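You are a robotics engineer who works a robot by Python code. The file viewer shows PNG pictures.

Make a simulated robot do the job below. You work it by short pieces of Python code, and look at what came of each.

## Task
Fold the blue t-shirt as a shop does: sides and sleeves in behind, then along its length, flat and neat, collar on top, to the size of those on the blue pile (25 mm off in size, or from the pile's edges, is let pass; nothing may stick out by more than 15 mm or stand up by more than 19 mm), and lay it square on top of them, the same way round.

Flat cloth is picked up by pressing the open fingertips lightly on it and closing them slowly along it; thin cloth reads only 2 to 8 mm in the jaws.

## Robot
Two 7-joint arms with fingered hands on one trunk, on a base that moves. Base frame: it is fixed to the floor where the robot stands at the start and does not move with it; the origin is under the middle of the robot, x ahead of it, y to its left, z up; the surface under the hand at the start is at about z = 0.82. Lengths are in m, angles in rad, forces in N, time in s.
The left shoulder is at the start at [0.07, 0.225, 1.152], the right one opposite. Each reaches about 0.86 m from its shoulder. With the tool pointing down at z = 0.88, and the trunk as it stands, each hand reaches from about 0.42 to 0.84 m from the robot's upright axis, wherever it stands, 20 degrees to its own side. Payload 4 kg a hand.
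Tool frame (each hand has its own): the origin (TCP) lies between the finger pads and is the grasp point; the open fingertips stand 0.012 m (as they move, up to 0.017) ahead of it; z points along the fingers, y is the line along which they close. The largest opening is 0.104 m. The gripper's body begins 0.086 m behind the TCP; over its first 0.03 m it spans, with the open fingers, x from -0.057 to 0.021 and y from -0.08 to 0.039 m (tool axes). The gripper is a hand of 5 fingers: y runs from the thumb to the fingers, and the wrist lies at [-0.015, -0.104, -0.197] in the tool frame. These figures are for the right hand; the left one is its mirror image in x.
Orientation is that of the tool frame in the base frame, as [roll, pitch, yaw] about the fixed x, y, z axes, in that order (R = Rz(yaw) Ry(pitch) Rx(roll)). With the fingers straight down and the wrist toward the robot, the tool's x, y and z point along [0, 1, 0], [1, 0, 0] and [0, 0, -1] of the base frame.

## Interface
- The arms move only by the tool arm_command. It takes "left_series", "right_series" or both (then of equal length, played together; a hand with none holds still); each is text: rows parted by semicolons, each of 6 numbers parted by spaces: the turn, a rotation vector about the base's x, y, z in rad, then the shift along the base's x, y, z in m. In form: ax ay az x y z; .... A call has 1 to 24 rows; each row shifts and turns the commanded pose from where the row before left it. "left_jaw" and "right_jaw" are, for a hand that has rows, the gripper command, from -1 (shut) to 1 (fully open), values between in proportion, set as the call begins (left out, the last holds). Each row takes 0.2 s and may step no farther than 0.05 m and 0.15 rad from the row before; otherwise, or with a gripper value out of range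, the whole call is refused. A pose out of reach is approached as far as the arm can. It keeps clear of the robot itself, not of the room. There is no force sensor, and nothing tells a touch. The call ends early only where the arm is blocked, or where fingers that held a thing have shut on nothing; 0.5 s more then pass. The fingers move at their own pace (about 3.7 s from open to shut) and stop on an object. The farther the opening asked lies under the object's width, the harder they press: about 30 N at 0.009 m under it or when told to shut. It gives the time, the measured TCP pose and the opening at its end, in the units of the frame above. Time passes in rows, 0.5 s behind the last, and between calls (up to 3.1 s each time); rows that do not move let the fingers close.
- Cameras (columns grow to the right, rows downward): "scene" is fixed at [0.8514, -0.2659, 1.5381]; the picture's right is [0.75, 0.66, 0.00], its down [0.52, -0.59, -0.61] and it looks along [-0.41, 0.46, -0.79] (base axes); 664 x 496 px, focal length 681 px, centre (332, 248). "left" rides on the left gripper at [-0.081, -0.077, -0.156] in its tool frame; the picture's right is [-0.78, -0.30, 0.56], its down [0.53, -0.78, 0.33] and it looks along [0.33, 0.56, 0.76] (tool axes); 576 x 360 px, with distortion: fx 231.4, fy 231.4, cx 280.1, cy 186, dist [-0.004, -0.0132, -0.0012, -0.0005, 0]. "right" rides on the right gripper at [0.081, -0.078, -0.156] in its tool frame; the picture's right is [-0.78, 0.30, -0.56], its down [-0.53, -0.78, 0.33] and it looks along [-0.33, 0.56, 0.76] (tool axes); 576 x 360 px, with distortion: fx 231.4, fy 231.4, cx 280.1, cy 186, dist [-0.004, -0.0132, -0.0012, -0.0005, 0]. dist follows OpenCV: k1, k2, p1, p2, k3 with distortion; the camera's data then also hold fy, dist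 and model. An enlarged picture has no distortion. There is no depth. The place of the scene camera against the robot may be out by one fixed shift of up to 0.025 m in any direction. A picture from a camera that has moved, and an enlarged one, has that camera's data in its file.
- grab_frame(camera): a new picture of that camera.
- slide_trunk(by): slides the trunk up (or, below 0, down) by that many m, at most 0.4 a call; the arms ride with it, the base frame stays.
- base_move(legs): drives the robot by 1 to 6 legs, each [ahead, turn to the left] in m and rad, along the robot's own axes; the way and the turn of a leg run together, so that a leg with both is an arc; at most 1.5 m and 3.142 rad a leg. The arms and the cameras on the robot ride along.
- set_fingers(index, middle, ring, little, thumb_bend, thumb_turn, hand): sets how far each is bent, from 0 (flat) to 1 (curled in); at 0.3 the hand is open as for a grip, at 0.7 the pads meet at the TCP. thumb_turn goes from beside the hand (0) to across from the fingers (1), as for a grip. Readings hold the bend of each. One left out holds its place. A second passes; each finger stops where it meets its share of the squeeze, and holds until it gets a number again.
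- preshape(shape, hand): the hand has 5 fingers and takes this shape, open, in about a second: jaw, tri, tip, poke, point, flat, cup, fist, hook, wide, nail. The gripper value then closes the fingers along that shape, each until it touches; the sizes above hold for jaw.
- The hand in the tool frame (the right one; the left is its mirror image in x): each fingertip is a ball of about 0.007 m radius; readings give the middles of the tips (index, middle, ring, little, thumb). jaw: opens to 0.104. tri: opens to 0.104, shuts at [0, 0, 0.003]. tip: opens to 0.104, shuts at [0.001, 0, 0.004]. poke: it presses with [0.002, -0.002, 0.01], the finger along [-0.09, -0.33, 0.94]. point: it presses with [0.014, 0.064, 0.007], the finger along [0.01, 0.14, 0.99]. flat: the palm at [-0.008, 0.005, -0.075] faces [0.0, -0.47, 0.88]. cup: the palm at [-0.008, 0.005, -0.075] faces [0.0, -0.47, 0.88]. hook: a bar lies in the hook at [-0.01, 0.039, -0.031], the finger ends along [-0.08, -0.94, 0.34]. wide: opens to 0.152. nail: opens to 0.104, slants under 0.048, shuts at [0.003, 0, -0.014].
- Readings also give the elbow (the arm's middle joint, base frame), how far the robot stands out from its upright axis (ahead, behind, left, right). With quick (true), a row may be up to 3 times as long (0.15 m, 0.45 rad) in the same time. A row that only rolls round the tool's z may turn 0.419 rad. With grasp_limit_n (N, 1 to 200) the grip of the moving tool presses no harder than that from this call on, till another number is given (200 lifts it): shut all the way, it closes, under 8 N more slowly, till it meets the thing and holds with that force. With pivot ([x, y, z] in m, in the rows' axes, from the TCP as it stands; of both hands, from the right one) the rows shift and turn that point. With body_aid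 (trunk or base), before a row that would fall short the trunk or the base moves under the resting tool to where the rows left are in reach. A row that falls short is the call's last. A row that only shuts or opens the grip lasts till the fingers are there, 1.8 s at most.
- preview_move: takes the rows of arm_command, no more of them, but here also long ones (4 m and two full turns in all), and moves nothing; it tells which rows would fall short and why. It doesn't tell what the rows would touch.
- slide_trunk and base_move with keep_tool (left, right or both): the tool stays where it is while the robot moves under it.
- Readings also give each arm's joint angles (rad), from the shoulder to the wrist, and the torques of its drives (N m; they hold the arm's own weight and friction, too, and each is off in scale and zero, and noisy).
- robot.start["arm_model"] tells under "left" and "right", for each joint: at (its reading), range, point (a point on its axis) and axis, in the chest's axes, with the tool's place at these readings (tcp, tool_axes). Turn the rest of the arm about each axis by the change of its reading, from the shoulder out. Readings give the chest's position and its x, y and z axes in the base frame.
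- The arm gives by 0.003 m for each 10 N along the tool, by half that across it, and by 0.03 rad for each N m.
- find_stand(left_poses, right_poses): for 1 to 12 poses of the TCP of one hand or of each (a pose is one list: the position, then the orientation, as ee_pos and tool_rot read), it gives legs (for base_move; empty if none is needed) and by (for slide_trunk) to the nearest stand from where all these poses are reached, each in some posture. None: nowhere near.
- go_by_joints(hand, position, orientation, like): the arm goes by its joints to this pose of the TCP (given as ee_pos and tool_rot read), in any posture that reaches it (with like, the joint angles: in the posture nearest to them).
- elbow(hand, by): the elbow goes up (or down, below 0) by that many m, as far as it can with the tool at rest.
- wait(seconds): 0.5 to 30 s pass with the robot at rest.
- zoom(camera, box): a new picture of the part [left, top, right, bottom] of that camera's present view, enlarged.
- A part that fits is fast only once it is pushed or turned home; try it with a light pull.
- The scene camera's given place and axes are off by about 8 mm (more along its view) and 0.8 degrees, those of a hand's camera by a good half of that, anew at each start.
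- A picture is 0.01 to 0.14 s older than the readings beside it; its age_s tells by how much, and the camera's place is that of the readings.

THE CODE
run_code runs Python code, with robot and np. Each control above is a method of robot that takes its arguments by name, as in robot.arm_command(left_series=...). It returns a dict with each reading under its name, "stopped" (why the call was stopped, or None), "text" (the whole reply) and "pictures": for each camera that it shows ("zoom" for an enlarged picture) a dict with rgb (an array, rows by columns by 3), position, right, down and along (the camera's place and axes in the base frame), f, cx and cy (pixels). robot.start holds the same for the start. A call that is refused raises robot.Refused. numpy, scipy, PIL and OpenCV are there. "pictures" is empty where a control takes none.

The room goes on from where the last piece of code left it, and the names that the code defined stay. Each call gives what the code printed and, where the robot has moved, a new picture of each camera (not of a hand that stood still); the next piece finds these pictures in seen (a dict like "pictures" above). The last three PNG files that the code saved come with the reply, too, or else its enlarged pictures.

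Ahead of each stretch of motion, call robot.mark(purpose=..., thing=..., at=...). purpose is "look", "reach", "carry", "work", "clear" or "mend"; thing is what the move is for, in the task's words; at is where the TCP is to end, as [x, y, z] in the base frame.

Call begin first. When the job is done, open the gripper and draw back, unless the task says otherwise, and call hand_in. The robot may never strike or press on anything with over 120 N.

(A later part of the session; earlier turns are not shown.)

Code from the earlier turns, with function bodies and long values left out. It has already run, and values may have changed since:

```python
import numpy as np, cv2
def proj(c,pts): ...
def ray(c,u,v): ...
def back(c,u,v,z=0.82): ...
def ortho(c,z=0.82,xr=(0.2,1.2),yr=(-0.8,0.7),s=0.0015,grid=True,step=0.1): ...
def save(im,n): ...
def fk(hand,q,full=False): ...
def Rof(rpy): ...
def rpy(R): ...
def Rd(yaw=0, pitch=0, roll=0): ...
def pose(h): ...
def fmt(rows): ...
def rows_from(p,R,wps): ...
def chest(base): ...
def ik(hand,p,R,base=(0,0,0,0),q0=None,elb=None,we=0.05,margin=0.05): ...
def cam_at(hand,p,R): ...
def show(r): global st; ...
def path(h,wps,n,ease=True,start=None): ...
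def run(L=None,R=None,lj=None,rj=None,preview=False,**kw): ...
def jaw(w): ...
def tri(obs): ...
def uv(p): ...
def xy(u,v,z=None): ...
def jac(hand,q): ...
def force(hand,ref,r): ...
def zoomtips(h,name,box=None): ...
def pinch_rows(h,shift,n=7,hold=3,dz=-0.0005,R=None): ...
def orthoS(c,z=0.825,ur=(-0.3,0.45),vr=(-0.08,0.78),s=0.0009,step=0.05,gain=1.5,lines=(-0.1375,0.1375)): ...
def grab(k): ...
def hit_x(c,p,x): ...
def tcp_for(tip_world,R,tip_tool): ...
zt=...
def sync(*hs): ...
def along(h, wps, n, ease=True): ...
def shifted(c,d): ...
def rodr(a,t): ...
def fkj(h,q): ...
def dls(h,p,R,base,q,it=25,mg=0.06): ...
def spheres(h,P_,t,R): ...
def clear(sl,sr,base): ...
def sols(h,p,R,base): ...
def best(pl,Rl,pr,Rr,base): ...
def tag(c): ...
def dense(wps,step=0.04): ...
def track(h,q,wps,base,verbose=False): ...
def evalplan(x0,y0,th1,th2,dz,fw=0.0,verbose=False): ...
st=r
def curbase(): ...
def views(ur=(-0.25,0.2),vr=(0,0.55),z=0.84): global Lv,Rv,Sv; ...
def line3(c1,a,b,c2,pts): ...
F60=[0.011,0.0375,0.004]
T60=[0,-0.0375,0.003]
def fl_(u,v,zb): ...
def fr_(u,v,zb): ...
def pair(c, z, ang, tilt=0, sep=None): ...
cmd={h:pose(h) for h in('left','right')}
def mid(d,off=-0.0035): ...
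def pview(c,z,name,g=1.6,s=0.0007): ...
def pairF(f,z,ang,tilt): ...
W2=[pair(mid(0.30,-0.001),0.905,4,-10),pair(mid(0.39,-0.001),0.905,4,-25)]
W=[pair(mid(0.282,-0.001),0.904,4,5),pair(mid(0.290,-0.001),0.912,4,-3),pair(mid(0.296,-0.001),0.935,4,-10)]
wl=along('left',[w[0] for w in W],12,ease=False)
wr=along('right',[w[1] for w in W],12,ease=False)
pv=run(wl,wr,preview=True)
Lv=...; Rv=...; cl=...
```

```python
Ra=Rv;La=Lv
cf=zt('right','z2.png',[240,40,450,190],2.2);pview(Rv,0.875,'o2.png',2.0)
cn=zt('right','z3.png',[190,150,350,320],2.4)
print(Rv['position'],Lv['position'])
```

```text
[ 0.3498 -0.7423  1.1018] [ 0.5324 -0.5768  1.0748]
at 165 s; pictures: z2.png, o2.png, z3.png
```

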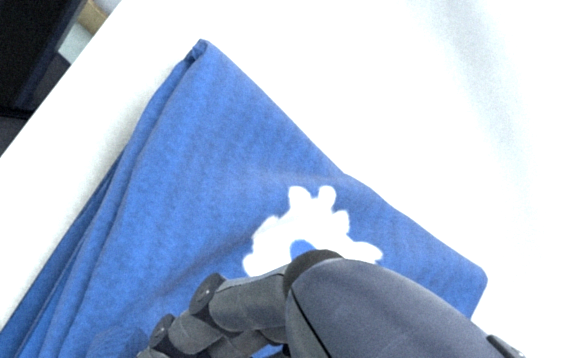

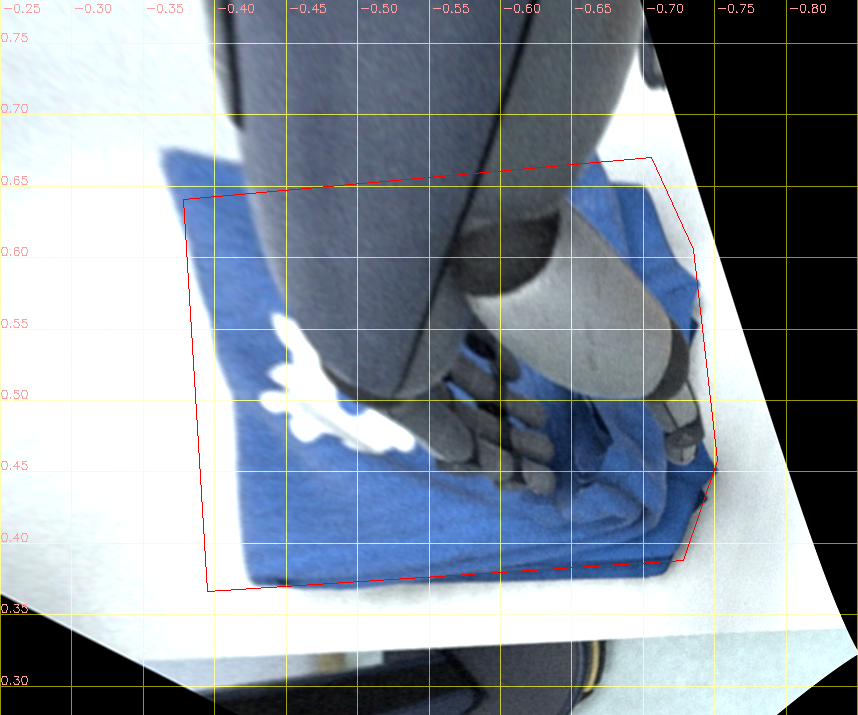

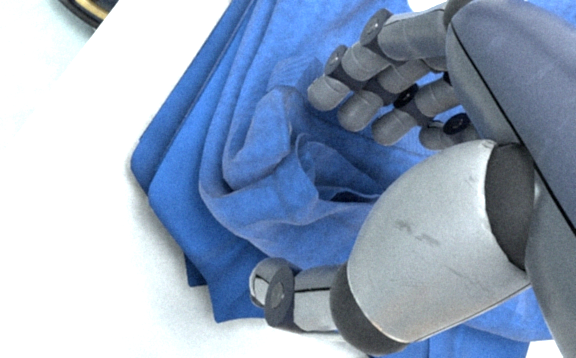

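```python
sync()
RLs=Rd(-86,22);RRs=Rd(94,-26)
FR60=[-0.011,0.0375,0.004]
def tl_(x,y,zb): return tcp_for([x,y,zb+0.007],RLs,T60)
def fr2(x,y,zb): return tcp_for([x,y,zb+0.007],RRs,FR60)
pL=tl_(0.595,-0.545,0.925);pR=fr2(0.445,-0.585,0.922)
wl=along('left',[((cmd['left'][0]+pL)/2+[0,0,0.012],Rd(-86,16)),(pL,RLs)],8)
wr=along('right',[((cmd['right'][0]+pR)/2+[0,0,0.012],Rd(94,-18)),(pR,RRs)],8)
pv=run(wl,wr,preview=True)
if 'every row' in pv['text']:
    robot.mark(purpose='reach',thing='collar of the folded blue t-shirt',at=list(pR))
    r=run(wl,wr)
    Lv=grab('left');Rv=grab('right');cl2=zt('left','z1.png',[230,120,576,360],1.8);cr2=zt('right','z2.png',[150,40,480,300],2.2)
```

```text
every row is in reach
left fingertips at the last pose, as now bent (base frame): [[0.594, -0.614, 0.959], [0.611, -0.613, 0.959], [0.627, -0.612, 0.962], [0.643, -0.607, 0.975], [0.595, -0.544, 0.932]]
right fingertips at the last pose, as now bent (base frame): [[0.428, -0.586, 0.929], [0.445, -0.585, 0.93], [0.461, -0.581, 0.933], [0.475, -0.573, 0.943], [0.438, -0.653, 0.963]]
t 167.1 stopped None
left [ 0.5982 -0.5784  0.9495] cmd err [0.0009 0.0002 0.0007] rot [2.754, -0.003, 0.069] w 0.0594 elb [0.734, -0.127, 1.117]
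   q [0.895, 0.611, -1.377, 1.869, 0.222, -0.731, 0.935] tq [17.21, 1.32, 7.5, 2.32, -0.64, 0.63, 0.02]
right [ 0.4366 -0.6173  0.949 ] cmd err [ 0.0003  0.0003 -0.    ] rot [-2.688, 0.006, -3.074] w 0.0594 elb [0.144, -0.676, 1.17]
   q [1.101, 0.642, -1.323, 1.778, 1.388, -1.566, -1.407] tq [14.08, 1.91, 6.31, 2.52, 0.38, 0.02, -0.11]
base [0.2439, -0.1721, -0.855] chest [0.2418, -0.1688, 1.2899] out [0.6, 0.27, 0.47, 0.48]
at 167 s; pictures: scene, right, left, z1.png, z2.png
```

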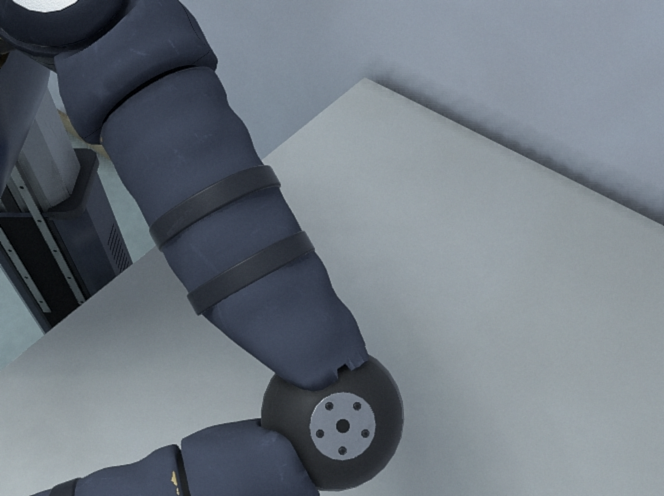

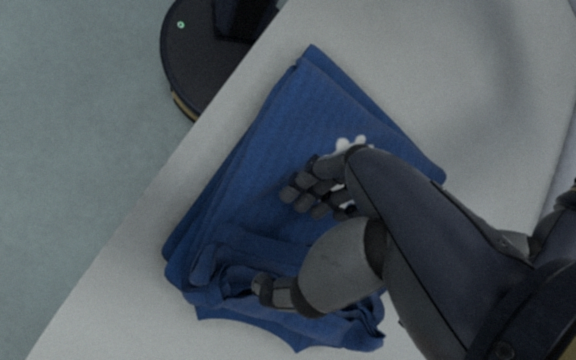

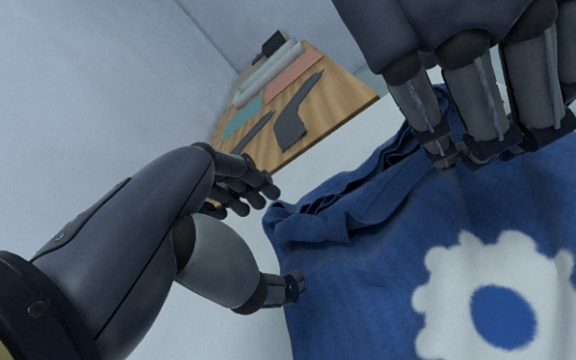

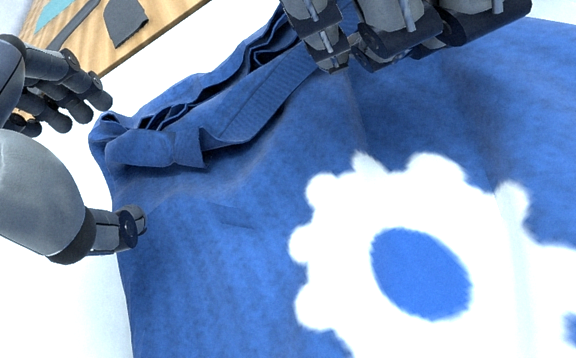

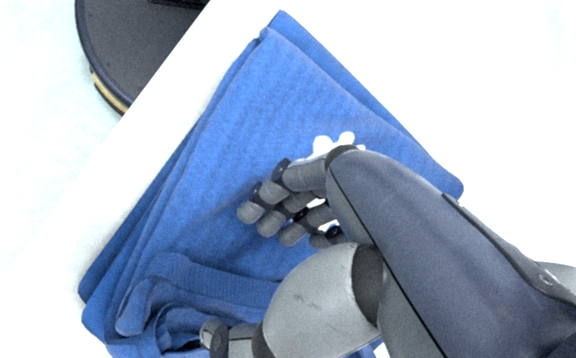

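```python
for n,obs in [('far collar tip',[(cl2,(204,167)),(cl,(366,341))]),('far neck',[(cl2,(172,163)),(cl,(322,326))]),('near collar tip',[(cr2,(161,253)),(cn,(283,60))]),('near fold corner',[(cr2,(266,27)),(cf,(203,40))]),('far fold corner',[(cr2,(463,188)),(cf,(487,276))]),('tooth',[(cr2,(322,136)),(cf,(297,186))])]:
    p,e=tri(obs);print(n,p,e)
print('collar edge');n_=np.cross(ray(cl,425,290),ray(cl,505,205))
for q in[(255,140),(290,103)]:
    d=ray(cl2,*q);p0=np.array(cl2['position']);t=(np.array(cl['position'])-p0)@n_/(d@n_);print(p0+t*d)
pview(Rv,0.88,'o2.png',2.0);pview(Lv,0.882,'o1.png',1.5)
```

```text
far collar tip [ 0.5615 -0.5733  0.9055] [array([-0.2,  0.1]), array([ 0.2, -0.1])]
far neck [ 0.5786 -0.5818  0.9114] [array([ 1.1, -0.5]), array([-1.4,  0.7])]
near collar tip [ 0.4066 -0.6427  0.9046] [array([-0.6, -0.5]), array([0.9, 0.7])]
near fold corner [ 0.3706 -0.452   0.8934] [array([0.4, 0.4]), array([-0.6, -0.6])]
far fold corner [ 0.6278 -0.4189  0.9081] [array([0.4, 0.2]), array([-0.6, -0.2])]
tooth [ 0.4618 -0.4891  0.9008] [array([0.1, 0.1]), array([-0.1, -0.1])]
collar edge
[ 0.5289 -0.5872  0.891 ]
[ 0.4998 -0.6016  0.8915]
at 167 s; pictures: o2.png, o1.png
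```

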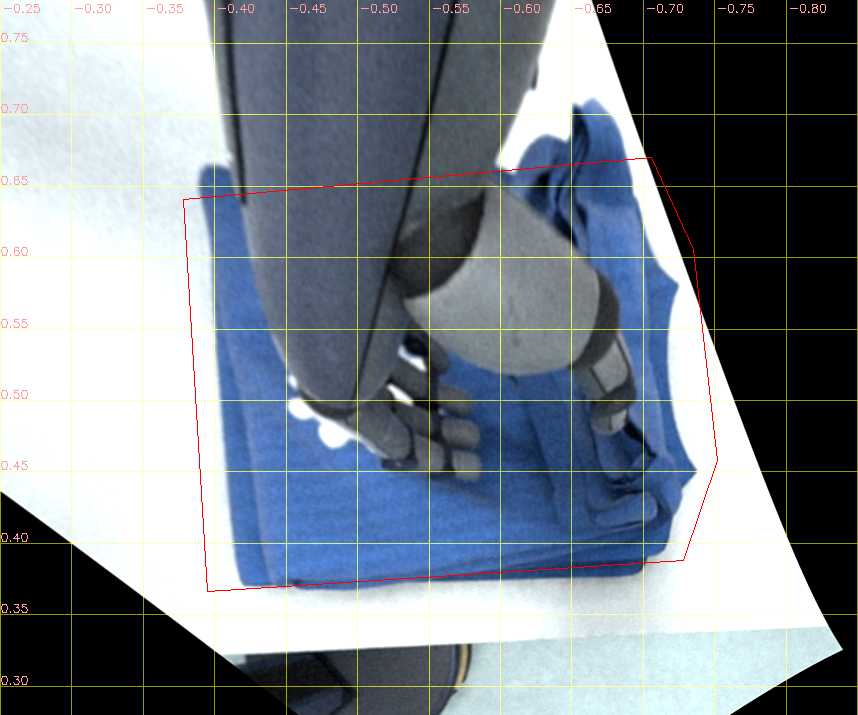

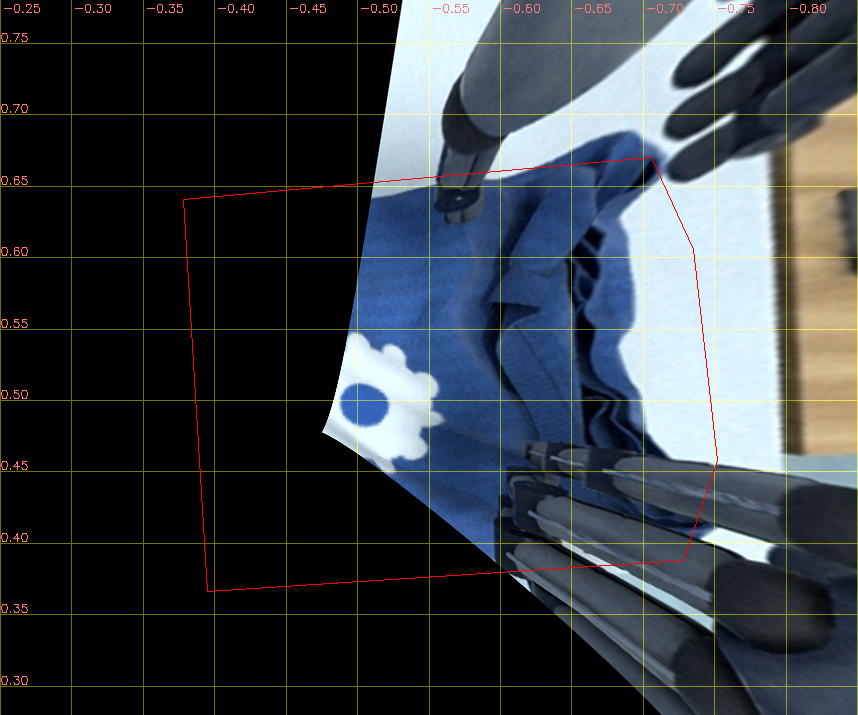

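```python
sync()
wl=along('left',[(tl_(0.580,-0.550,0.903),RLs),(tl_(0.578,-0.566,0.8935),RLs),(tl_(0.581,-0.60,0.8925),RLs),(tl_(0.585,-0.635,0.893),RLs),(tl_(0.588,-0.665,0.895),RLs)],16)
wr=along('right',[(fr2(0.425,-0.592,0.903),RRs),(fr2(0.421,-0.612,0.891),RRs),(fr2(0.422,-0.638,0.890),RRs),(fr2(0.424,-0.665,0.8905),RRs),(fr2(0.426,-0.69,0.893),RRs)],16)
pv=run(wl,wr,preview=True)
if 'every row' in pv['text']:
    robot.mark(purpose='work',thing='collar of the folded blue t-shirt',at=list(wr[-1][0]))
    r=run(wl,wr)
    Lv=grab('left');Rv=grab('right');cl=zt('left','z1.png',[230,80,576,340],1.8);cr=zt('right','z2.png',[170,120,450,350],2.2)
```

```text
every row is in reach
left fingertips at the last pose, as now bent (base frame): [[0.586, -0.734, 0.928], [0.603, -0.733, 0.928], [0.619, -0.732, 0.931], [0.635, -0.727, 0.944], [0.587, -0.664, 0.901]]
right fingertips at the last pose, as now bent (base frame): [[0.408, -0.692, 0.901], [0.425, -0.691, 0.901], [0.441, -0.687, 0.904], [0.456, -0.679, 0.914], [0.419, -0.758, 0.934]]
t 170.6 stopped None
left [ 0.59   -0.6986  0.9181] cmd err [-0.0003 -0.     -0.0007] rot [2.756, -0.002, 0.07] w 0.0594 elb [0.685, -0.234, 1.113]
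   q [0.981, 0.258, -1.414, 1.346, 0.293, -0.572, 0.867] tq [20.57, -0.2, 7.04, 1.8, -0.56, 0.83, 0.04]
right [ 0.4171 -0.7235  0.9204] cmd err [-0.0002 -0.0009  0.0004] rot [-2.691, 0.006, -3.074] w 0.0594 elb [0.126, -0.679, 1.174]
   q [1.094, 0.698, -1.297, 1.482, 1.408, -1.525, -1.758] tq [15.69, 3.15, 6.21, 2.9, 0.29, -0.18, -0.02]
base [0.2439, -0.1721, -0.855] chest [0.2417, -0.1693, 1.2907] out [0.69, 0.27, 0.36, 0.5]
at 171 s; pictures: scene, right, left, z1.png, z2.png
```

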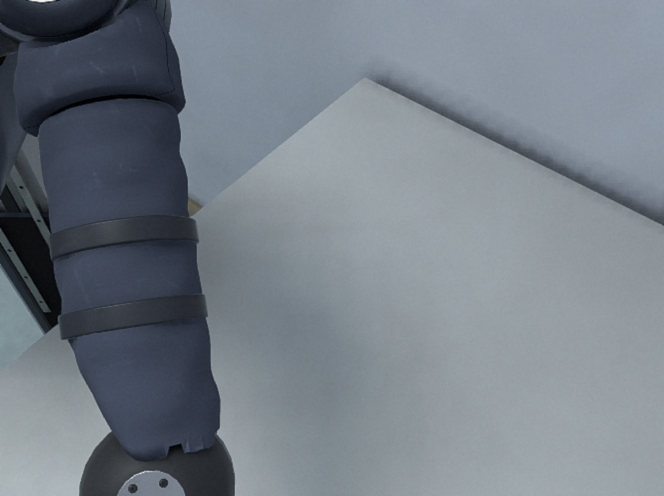

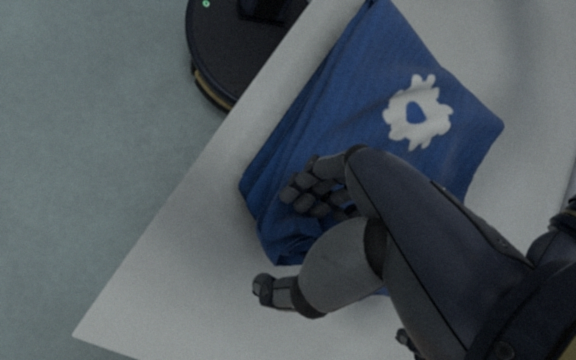

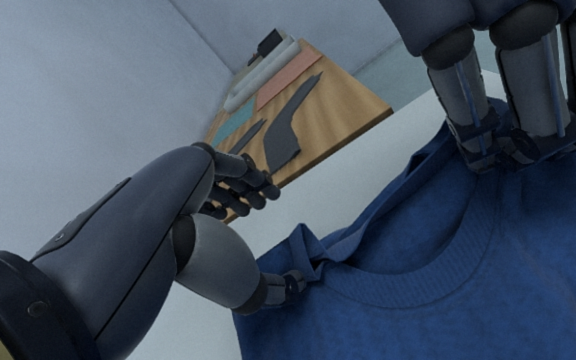

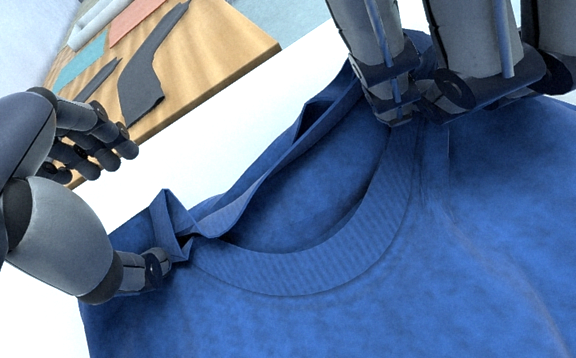

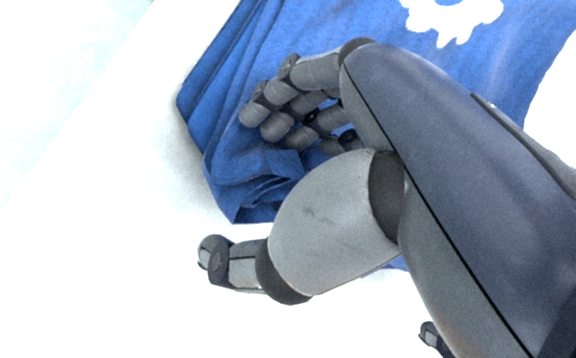

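```python
wl=along('left',[(tl_(0.591,-0.695,0.892),RLs),(tl_(0.594,-0.725,0.887),RLs)],8)
wr=along('right',[(fr2(0.428,-0.715,0.888),RRs),(fr2(0.430,-0.742,0.884),RRs)],8)
pv=run(wl,wr,preview=True)
if 'every row' in pv['text']:
    robot.mark(purpose='work',thing='collar of the folded blue t-shirt',at=list(wr[-1][0]))
    r=run(wl,wr)
    Lv=grab('left');Rv=grab('right');cl=zt('left','z1.png',[230,80,576,340],1.8);cr=zt('right','z2.png',[170,120,450,350],2.2)
```

```text
every row is in reach
left fingertips at the last pose, as now bent (base frame): [[0.592, -0.794, 0.92], [0.609, -0.793, 0.92], [0.625, -0.792, 0.923], [0.641, -0.787, 0.936], [0.593, -0.724, 0.893]]
right fingertips at the last pose, as now bent (base frame): [[0.413, -0.744, 0.892], [0.43, -0.743, 0.892], [0.445, -0.739, 0.895], [0.46, -0.731, 0.905], [0.423, -0.81, 0.925]]
t 173.1 stopped None
left [ 0.5954 -0.7587  0.9101] cmd err [-0.0009 -0.0001 -0.0007] rot [2.756, -0.002, 0.069] w 0.0594 elb [0.65, -0.291, 1.133]
   q [1.072, 0.066, -1.487, 0.988, 0.433, -0.417, 0.805] tq [21.97, -0.65, 6.17, 1.67, -0.46, 0.73, 0.06]
right [ 0.4214 -0.7744  0.9116] cmd err [0.0001 0.0002 0.0006] rot [-2.691, 0.006, -3.072] w 0.0594 elb [0.145, -0.678, 1.175]
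   q [1.121, 0.644, -1.286, 1.251, 1.415, -1.525, -1.934] tq [16.64, 1.93, 5.84, 2.02, 0.17, -0.07, -0.09]
base [0.2439, -0.1721, -0.855] chest [0.2416, -0.1692, 1.29] out [0.74, 0.27, 0.31, 0.48]
at 173 s; pictures: scene, right, left, z1.png, z2.png
```

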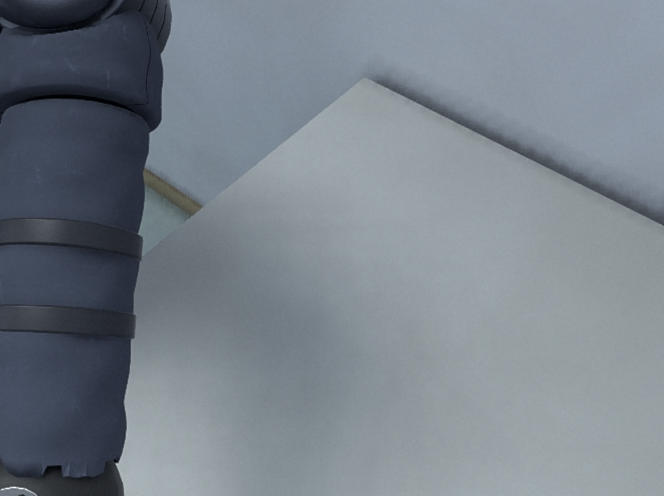

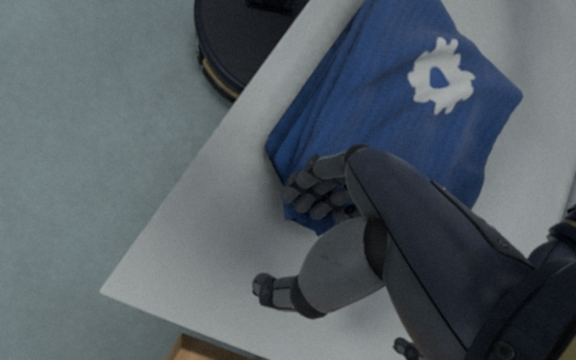

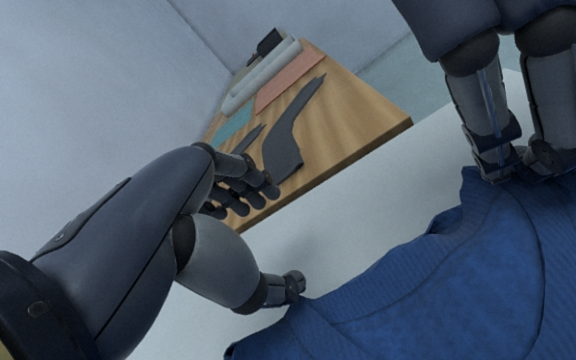

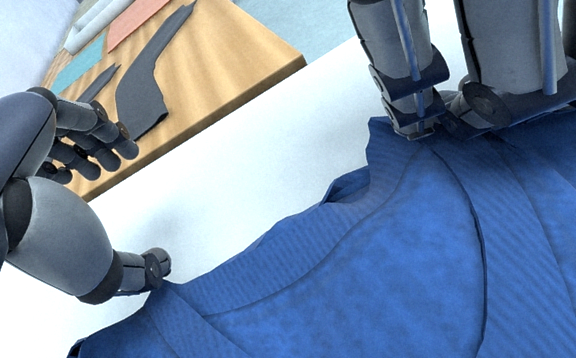

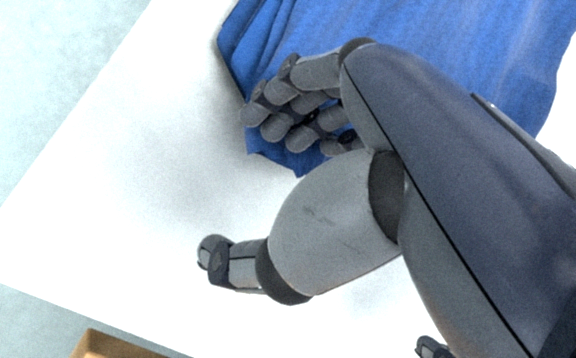

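```python
sync()
pL=np.array([0.655,-0.50,1.07]);pR=np.array([0.44,-0.63,1.04])
wl=along('left',[(cmd['left'][0]+[0.002,0.0,0.045],Rd(-86,15)),(np.array([0.625,-0.64,1.03]),Rd(-86,0)),(pL,Rd(-86,-15))],14)
wr=along('right',[(cmd['right'][0]+[0,0,0.045],Rd(94,-24)),(np.array([0.43,-0.71,1.01]),Rd(94,-20)),(pR,Rd(94,-18))],14)
pv=run(wl,wr,preview=True)
if 'every row' in pv['text']:
    robot.mark(purpose='reach',thing='fold end of the folded blue t-shirt',at=list(pL))
    r=run(wl,wr)
    Lv=grab('left');Rv=grab('right');cl=zt('left','z1.png',[250,60,576,340],1.7);cr=zt('right','z2.png',[130,70,440,350],2.2);pview(Lv,0.885,'o1.png',1.5)
```

```text
every row is in reach
left fingertips at the last pose, as now bent (base frame): [[0.652, -0.535, 1.057], [0.669, -0.534, 1.057], [0.685, -0.534, 1.059], [0.701, -0.537, 1.072], [0.653, -0.462, 1.077]]
right fingertips at the last pose, as now bent (base frame): [[0.431, -0.597, 1.025], [0.448, -0.596, 1.025], [0.464, -0.592, 1.028], [0.478, -0.586, 1.039], [0.442, -0.667, 1.049]]
t 176.5 stopped None
left [ 0.6548 -0.5001  1.0706] cmd err [-0.0002 -0.0001  0.0006] rot [-2.878, -0.002, 0.071] w 0.0594 elb [0.776, -0.159, 1.283]
   q [1.543, 0.651, -1.541, 1.799, 1.361, -1.255, 0.529] tq [20.89, 0.69, 8.09, -1.61, -0.1, 0.39, -0.05]
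right [ 0.4391 -0.6311  1.0401] cmd err [-0.0009 -0.0011  0.0001] rot [-2.822, 0.002, -3.07] w 0.0594 elb [0.151, -0.687, 1.205]
   q [1.229, 0.648, -1.194, 1.709, 1.649, -1.735, -1.452] tq [15.04, 1.55, 6.36, 1.87, 0.53, -0.06, -0.05]
base [0.2439, -0.1721, -0.855] chest [0.2416, -0.1696, 1.2904] out [0.6, 0.27, 0.47, 0.49]
at 177 s; pictures: scene, right, left, z1.png, z2.png, o1.png
```

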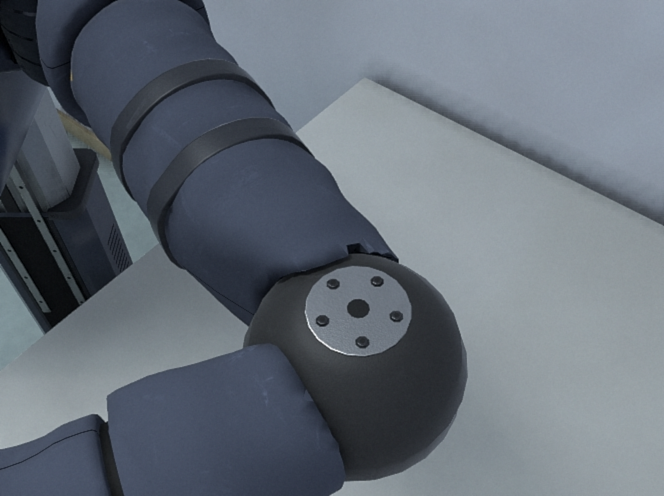

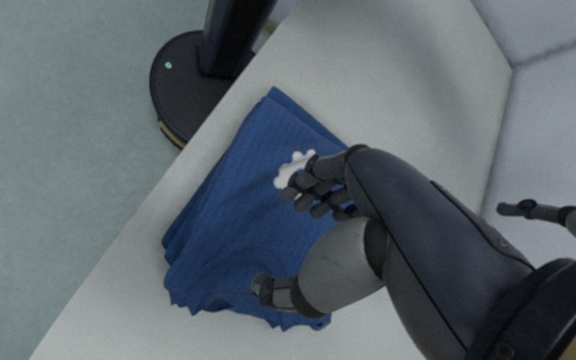

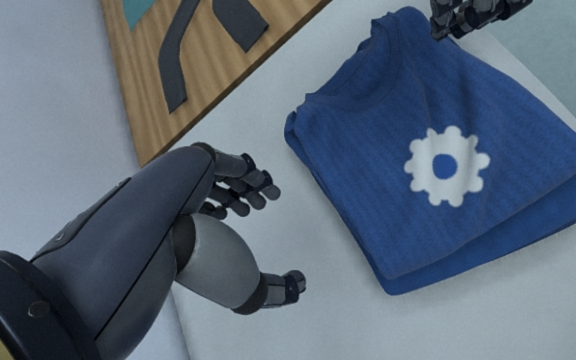

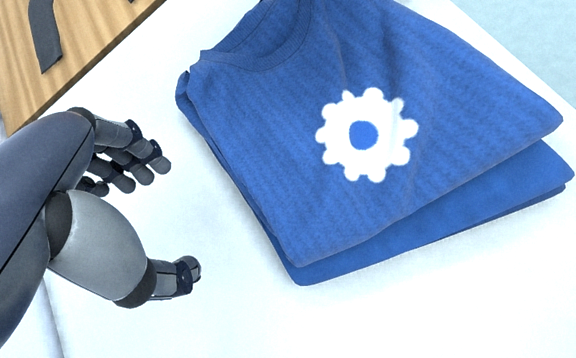

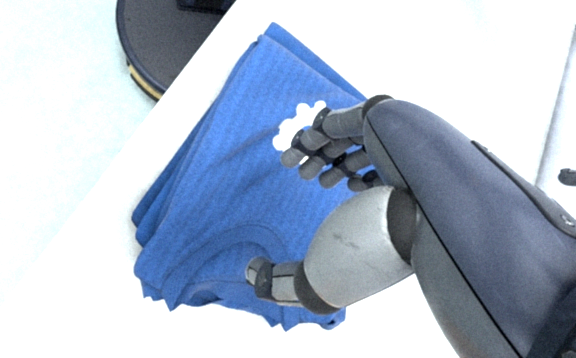

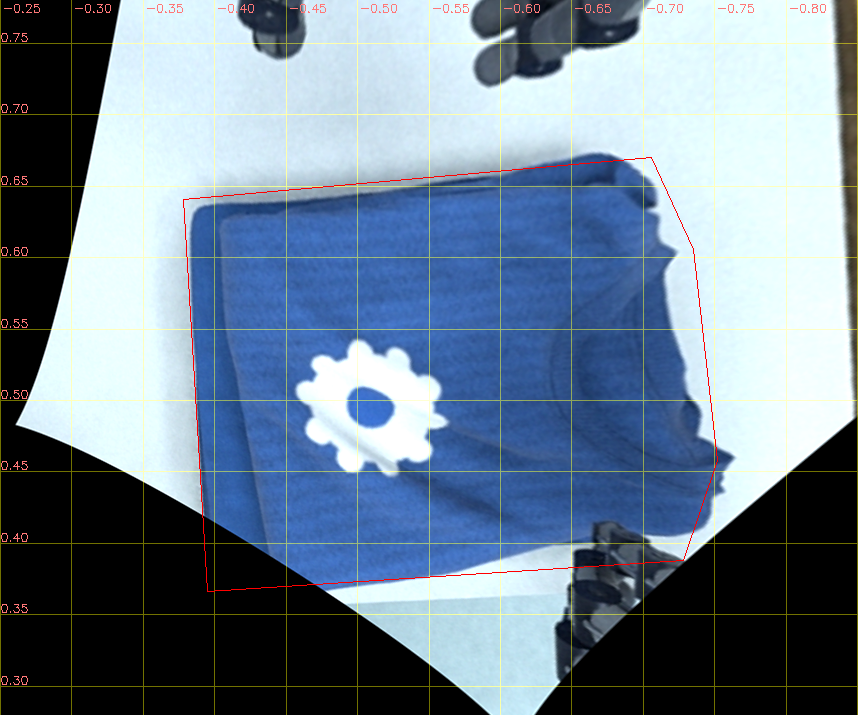

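```python
print(cmd)
cl=grab('left'); cr=grab('right')
save(cl['rgb'],'l.png') if False else None
from PIL import Image
Image.fromarray(cl['rgb']).resize((1152,720)).save('l.png'); Image.fromarray(cr['rgb']).resize((1152,720)).save('r.png')
```

```text
{'left': (array([ 0.655, -0.5  ,  1.07 ]), array([[ 0.9976,  0.0674, -0.0181],
       [ 0.0698, -0.9636,  0.2582],
       [ 0.    , -0.2588, -0.9659]])), 'right': (array([ 0.44, -0.63,  1.04]), array([[-0.9976, -0.0663,  0.0216],
       [-0.0698,  0.9487, -0.3083],
       [ 0.    , -0.309 , -0.9511]]))}
at 177 s; pictures: l.png, r.png
```

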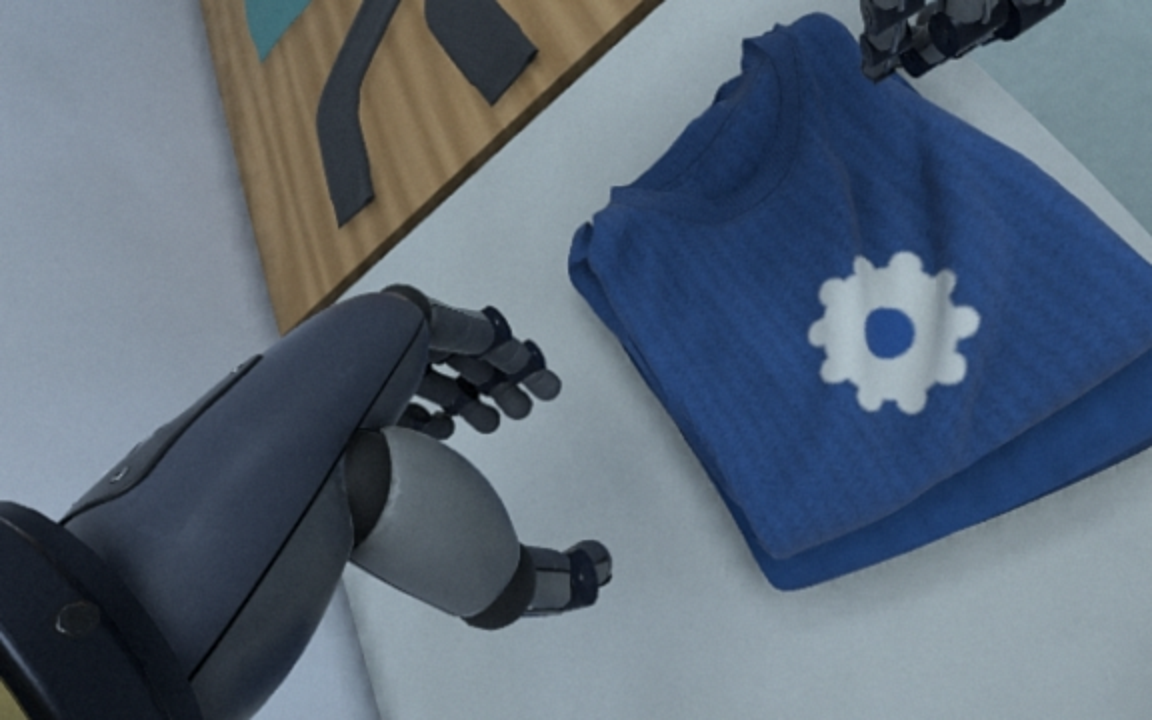

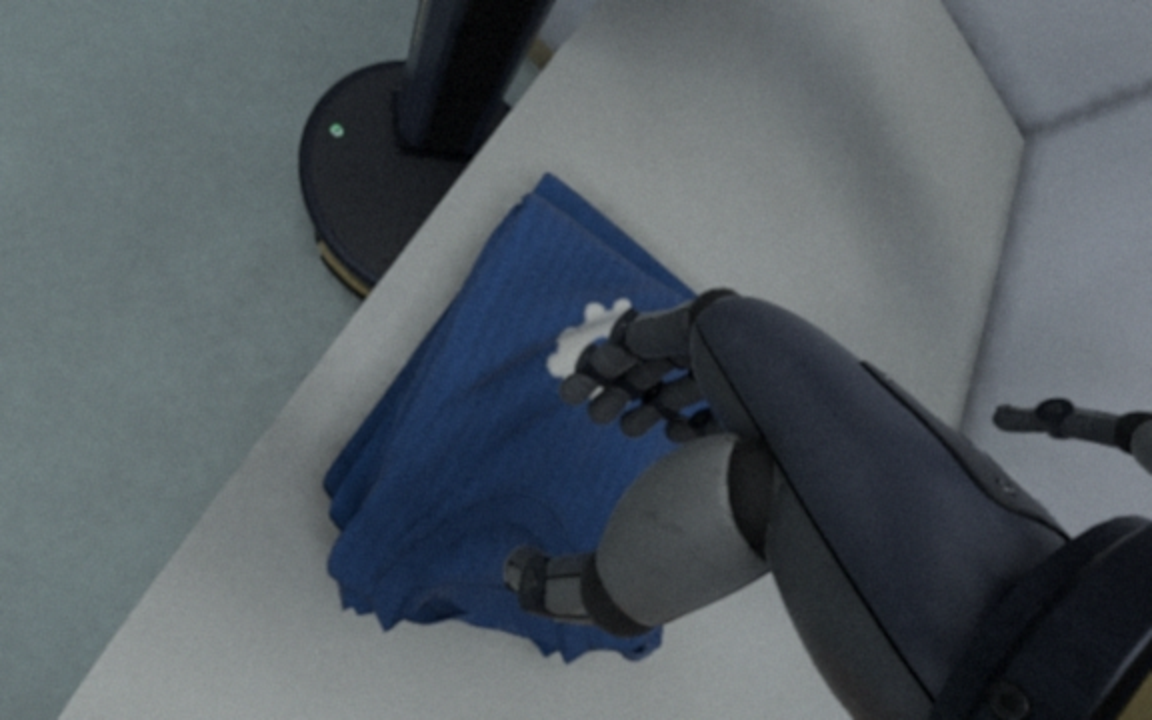

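```python
Lv=zt('left','l.png',[270,0,576,310],1.9)
Rv=zt('right','r.png',[140,70,400,345],2.0)
pview(Lv,0.885,'p.png')
print(Lv['rgb'].shape,Rv['rgb'].shape)
```

```text
(358, 576, 3) (358, 576, 3)
at 177 s; pictures: l.png, r.png, p.png
```

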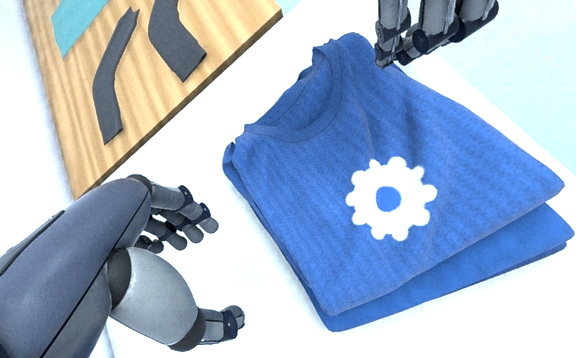

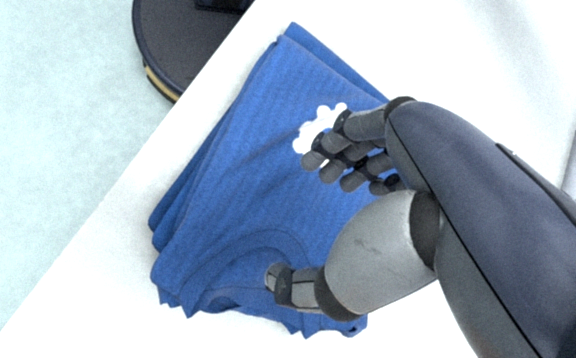

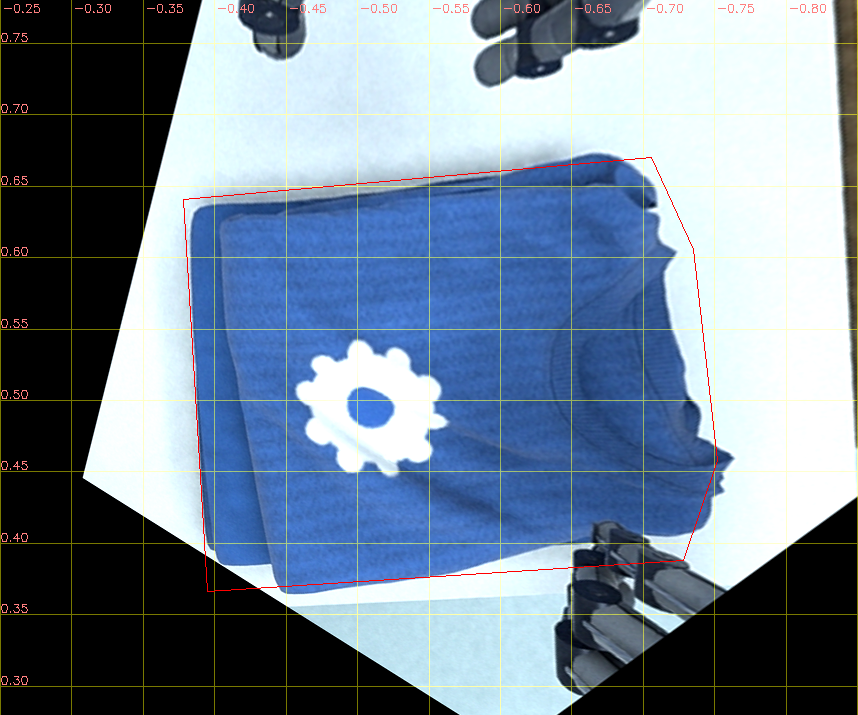

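```python
L1=zt('left','l.png',[500,90,620,200],2.2)
R1=zt('right','r.png',[225,70,325,150],2.6)
L2=zt('left','l2.png',[340,215,460,305],2.2)
```

```text
Traceback (most recent call last):
  File "code96", line 1, in <module>
    L1=zt('left','l.png',[500,90,620,200],2.2)
  File "code27", line 13, in zt
    c=robot.zoom(camera=h,box=box)['pictures']['zoom'];save(np.clip(c['rgb']*g,0,255).astype(np.uint8),name);return c
      ~~~~~~~~~~^^^^^^^^^^^^^^^^^^
Refused: 620 is not a number from 0 to 576
at 177 s; pictures: none, as the robot has not moved
```

```python
L1=zt('left','l.png',[476,110,576,200],2.0)
R1=zt('right','r.png',[225,70,325,150],2.6)
L2=zt('left','l2.png',[340,215,460,305],2.0)
```

```text
at 177 s; pictures: l.png, r.png, l2.png
```

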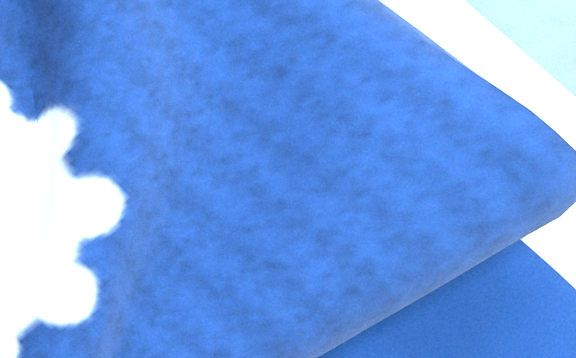

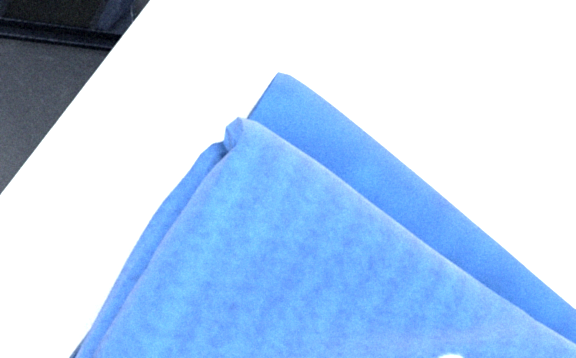

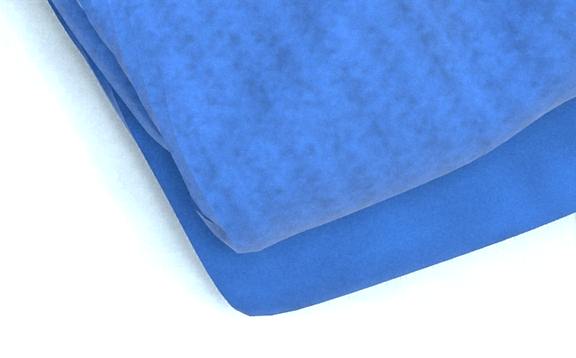

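```python
print(tri([(Lv,(563,183)),(R1,(243,121))]))
print(tri([(Lv,(575,235)),(R1,(280,74))]))
for z in (0.87,0.88,0.89,0.90):
    print(z,'far corner',back(L2,243,251,z).round(3),'fold pts',[back(Lv,u,v,z)[:2].round(3) for u,v in [(380,298),(420,275),(470,245),(520,215),(560,190)]])
print('pile far',back(L2,255,315,0.852))
print(Lv['position'],Rv['position'])
print(T60,F60,FR60)
print(st['text'][:3000])
```

```text
(array([ 0.3712, -0.451 ,  0.8921]), [array([-2.9, -0.2]), array([ 0.1, -4.9])])
(array([ 0.3724, -0.3985,  0.8545]), [array([-3.9, -0.6]), array([ 0.3, -6.2])])
0.87 far corner [ 0.625 -0.401  0.87 ] fold pts [array([ 0.561, -0.402]), array([ 0.51 , -0.412]), array([ 0.452, -0.424]), array([ 0.4  , -0.435]), array([ 0.363, -0.443])]
0.88 far corner [ 0.624 -0.403  0.88 ] fold pts [array([ 0.561, -0.404]), array([ 0.511, -0.414]), array([ 0.455, -0.425]), array([ 0.405, -0.436]), array([ 0.368, -0.444])]
0.89 far corner [ 0.622 -0.405  0.89 ] fold pts [array([ 0.562, -0.406]), array([ 0.513, -0.415]), array([ 0.458, -0.427]), array([ 0.41 , -0.437]), array([ 0.374, -0.445])]
0.9 far corner [ 0.621 -0.407  0.9  ] fold pts [array([ 0.562, -0.408]), array([ 0.515, -0.417]), array([ 0.462, -0.428]), array([ 0.414, -0.438]), array([ 0.379, -0.446])]
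pile far [ 0.6347 -0.3764  0.852 ]
[ 0.5715 -0.4717  1.2413] [ 0.3596 -0.6618  1.2132]
[0, -0.0375, 0.003] [0.011, 0.0375, 0.004] [-0.011, 0.0375, 0.004]
time_s: 176.5
left_ee_pos: [0.6548, -0.5001, 1.0706]
left_tool_rot: [-2.878, -0.002, 0.071]
left_width: 0.0594
left_shape: jaw
left_bend: [0.47, 0.47, 0.47, 0.47, 0.48, 1.0]
left_fingertips: [[-0.0055, 0.0371, 0.0036], [0.0105, 0.0374, 0.004], [0.027, 0.0379, 0.0002], [0.0431, 0.0392, -0.0123], [-0.0002, -0.0384, 0.0027]]
left_joint angles: [1.543, 0.651, -1.541, 1.799, 1.361, -1.255, 0.529]
left_joint torques: [20.89, 0.69, 8.09, -1.61, -0.1, 0.39, -0.05]
left_elbow: [0.776, -0.159, 1.283]
right_ee_pos: [0.4391, -0.6311, 1.0401]
right_tool_rot: [-2.822, 0.002, -3.07]
right_width: 0.0594
right_shape: jaw
right_bend: [0.47, 0.47, 0.47, 0.47, 0.47, 1.0]
right_fingertips: [[0.0061, 0.037, 0.0044], [-0.0111, 0.0368, 0.0047], [-0.027, 0.0385, 0.0008], [-0.0423, 0.0404, -0.0121], [0.0003, -0.0377, 0.0027]]
right_joint angles: [1.229, 0.648, -1.194, 1.709, 1.649, -1.735, -1.452]
right_joint torques: [15.04, 1.55, 6.36, 1.87, 0.53, -0.06, -0.05]
right_elbow: [0.151, -0.687, 1.205]
left joints allow a turn about the tool's z of: [2.269, -2.967]
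right joints allow a turn about the tool's z of: [2.793, -2.094]
trunk travel left (down, up): [-0.785, 0.155]
robot x, y, heading: [0.2439, -0.1721, -0.855]
stands out: [0.6, 0.27, 0.47, 0.49]
chest position: [0.2416, -0.1696, 1.2904]
chest axes: [[0.6583, -0.7528, -0.0005], [0.7528, 0.6583, 0.0004], [0.0, -0.0007, 1.0]]
at 177 s; pictures: none, as the robot has not moved
```

```python
def tiles(h,box,tw=144,th=90):
    out=[]
    xs=np.linspace(box[0],box[2]-tw,int(np.ceil((box[2]-box[0]-tw)/(tw*0.85)))+1);ys=np.linspace(box[1],box[3]-th,int(np.ceil((box[3]-box[1]-th)/(th*0.85)))+1)
    for x in xs:
        for y in ys: out.append(robot.zoom(camera=h,box=[int(x),int(y),int(x)+tw,int(y)+th])['pictures']['zoom'])
    return out
XR=(0.32,0.72);YR=(-0.82,-0.32);S=0.0006
def mosaic(ts,z):
    xs=np.arange(XR[1],XR[0],-S);ys=np.arange(YR[1],YR[0],-S)
    X,Y=np.meshgrid(xs,ys,indexing='ij');Z=z if np.ndim(z) else np.full_like(X,z)
    acc=np.zeros(X.shape+(3,));W=np.zeros(X.shape)
    for c in ts:
        uv=np.nan_to_num(proj(c,np.stack([X,Y,Z],-1)).astype(np.float32),nan=-10);H_,W_=c['rgb'].shape[:2]
        w=np.clip(np.minimum(np.minimum(uv[...,0],W_-1-uv[...,0]),np.minimum(uv[...,1],H_-1-uv[...,1])),0,40)
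        acc+=w[...,None]*cv2.remap(np.ascontiguousarray(c['rgb']),uv[...,0],uv[...,1],cv2.INTER_LINEAR);W+=w
    return (acc/np.maximum(W,1e-6)[...,None]).astype(np.float32),X,Y
TL=tiles('left',[275,0,576,305]);TR=tiles('right',[150,75,380,340])
A,X,Y=mosaic(TL,0.89);B,_,_=mosaic(TR,0.89)
save(np.clip(A*2,0,255).astype(np.uint8),'l.png');save(np.clip(B*2.5,0,255).astype(np.uint8),'r.png')
print(len(TL),len(TR))
```

```text
12 8
at 177 s; pictures: l.png, r.png
```

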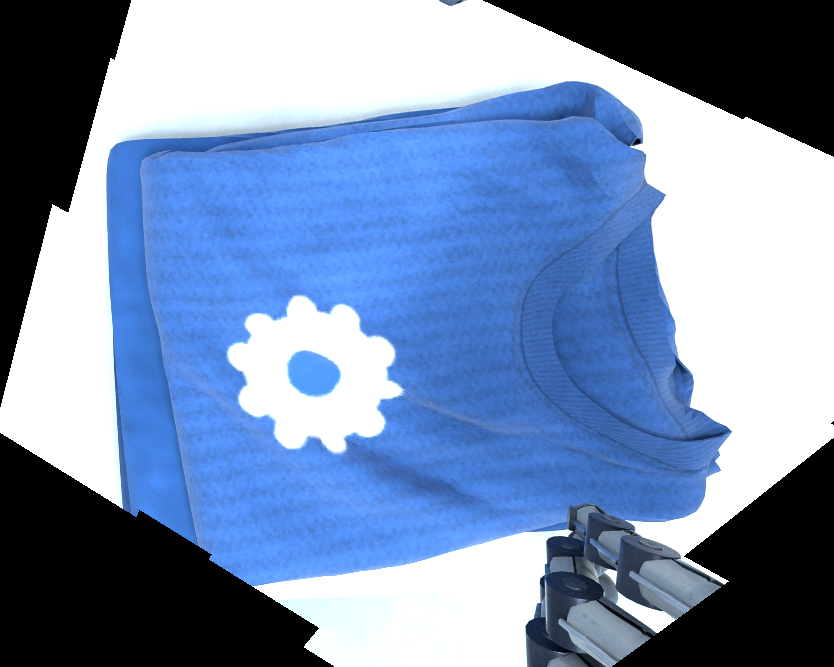

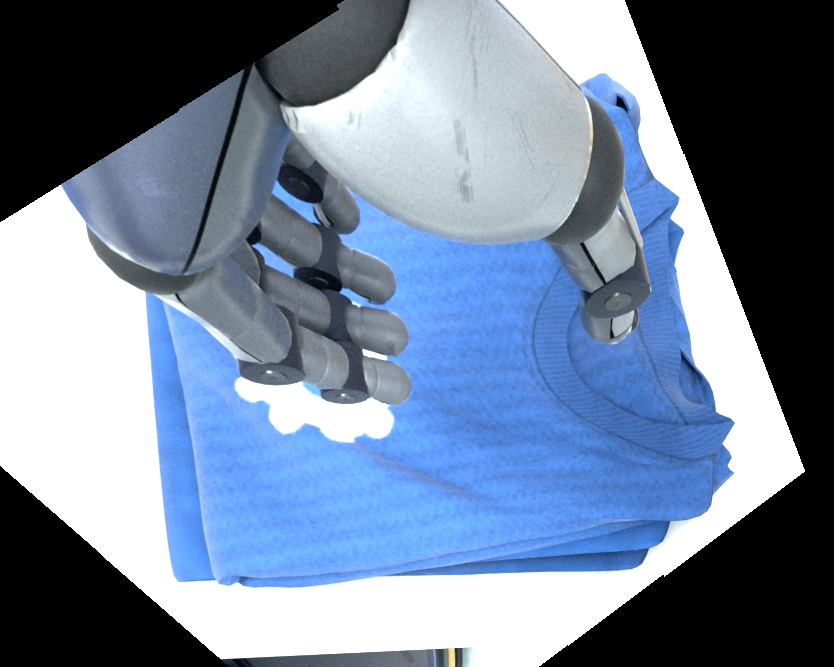

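```python
def bp(I):
    g=np.log(I.mean(-1)+5);return cv2.GaussianBlur(g,(0,0),2.0)-cv2.GaussianBlur(g,(0,0),7)
def px2w(u,v,z=0.89): return np.array([XR[1]-v*S,YR[1]-u*S,z])
def tri_m(ua,ub,ca,cb,z=0.89):
    pa=np.array(ca['position']);pb=np.array(cb['position']);da=px2w(*ua,z)-pa;db=px2w(*ub,z)-pb
    t=np.linalg.lstsq(np.stack([da,-db],1),pb-pa,rcond=None)[0];qa=pa+t[0]*da;qb=pb+t[1]*db
    return (qa+qb)/2,np.linalg.norm(qa-qb)
a=bp(A).astype(np.float32);b=bp(B).astype(np.float32)
for v in range(270,560,40):
    row=[]
    for u in range(210,720,50):
        t=a[v-24:v+24,u-24:u+24];s=b[v-54:v+54,u-54:u+54]
        m=cv2.matchTemplate(s,t,cv2.TM_CCOEFF_NORMED)
        # keep to the epipolar band
        best=None
        for idx in np.argsort(-m.ravel())[:200]:
            j,i=np.unravel_index(idx,m.shape);p,e=tri_m((u,v),(u+i-30,v+j-30),TL[0],TR[0])
            if e<0.0055: best=(p,m[j,i]);break
        row.append('%.3f(%.1f)'%(best[0][2],best[1]) if best is not None and best[1]>0.45 else '   -      ')
    print('x=%.3f'%px2w(0,v)[0],' '.join(row))
print('y',[round(px2w(u,0)[1],3) for u in range(210,720,50)])
for n,ua,ub in [('near tip',(732,431),(735,421)),('far tip',(665,194),(679,200)),('far sh',(645,155),(654,177)),('near sh',(695,514),(708,511)),('pile near tip',(720,472),(734,473))]:
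    print(n,tri_m(ua,ub,TL[0],TR[0]))
```

```text
x=0.558    -          -          -          -       0.867(0.5) 0.887(0.7) 0.884(0.6)    -          -       0.862(1.0)    -      
x=0.534    -          -          -          -       0.884(0.6) 0.885(0.9) 0.873(0.7) 0.900(0.5)    -       0.877(0.9)    -      
x=0.510    -          -          -          -          -       0.888(0.7) 0.884(0.9) 0.882(0.7) 0.862(0.5) 0.880(0.8) 0.889(0.9)
x=0.486 0.899(0.5)    -       0.878(0.7)    -       0.875(0.5) 0.893(0.7) 0.872(0.6) 0.886(0.9) 0.896(0.6) 0.884(0.8)    -      
x=0.462 0.874(0.7) 0.900(0.9) 0.900(0.6) 0.885(0.7) 0.885(0.9) 0.915(0.5) 0.893(0.5) 0.886(0.9) 0.875(0.6) 0.902(0.7) 0.894(0.6)
x=0.438 0.877(0.7) 0.906(0.8) 0.900(0.9) 0.894(0.6) 0.883(0.5) 0.882(0.8) 0.882(0.6) 0.882(0.7) 0.907(0.7) 0.892(0.7) 0.882(0.7)
x=0.414    -       0.861(0.7) 0.891(0.8) 0.877(0.5) 0.896(0.7) 0.900(0.8) 0.860(0.6)    -          -       0.905(0.6) 0.886(1.0)
x=0.390    -       0.915(0.5) 0.881(0.8) 0.883(0.8) 0.881(0.7) 0.861(0.7) 0.914(0.5) 0.871(0.5)    -          -       0.886(0.8)
y [np.float64(-0.446), np.float64(-0.476), np.float64(-0.506), np.float64(-0.536), np.float64(-0.566), np.float64(-0.596), np.float64(-0.626), np.float64(-0.656), np.float64(-0.686), np.float64(-0.716), np.float64(-0.746)]
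near tip (array([ 0.464 , -0.7574,  0.8951]), np.float64(0.004685117792971305))
far tip (array([ 0.6056, -0.7279,  0.8802]), np.float64(0.0038092014480152164))
far sh (array([ 0.6285, -0.7163,  0.8734]), np.float64(0.0035429156564241453))
near sh (array([ 0.4117, -0.7428,  0.8867]), np.float64(0.006898816729888689))
pile near tip (array([ 0.4357, -0.7598,  0.8839]), np.float64(0.005787523949376694))
at 177 s; pictures: none, as the robot has not moved
```

```python
c0=robot.start['pictures']['scene']
im=ortho(c0,0.822,(0.25,1.1),(-0.45,0.5),0.001,step=0.05);save(np.clip(im*1.3,0,255).astype(np.uint8),'p.png')
L1=zt('left','l.png',[272,70,352,160],2.0)
R1=zt('right','r.png',[150,225,250,325],2.6)
```

```text
at 177 s; pictures: p.png, l.png, r.png
```

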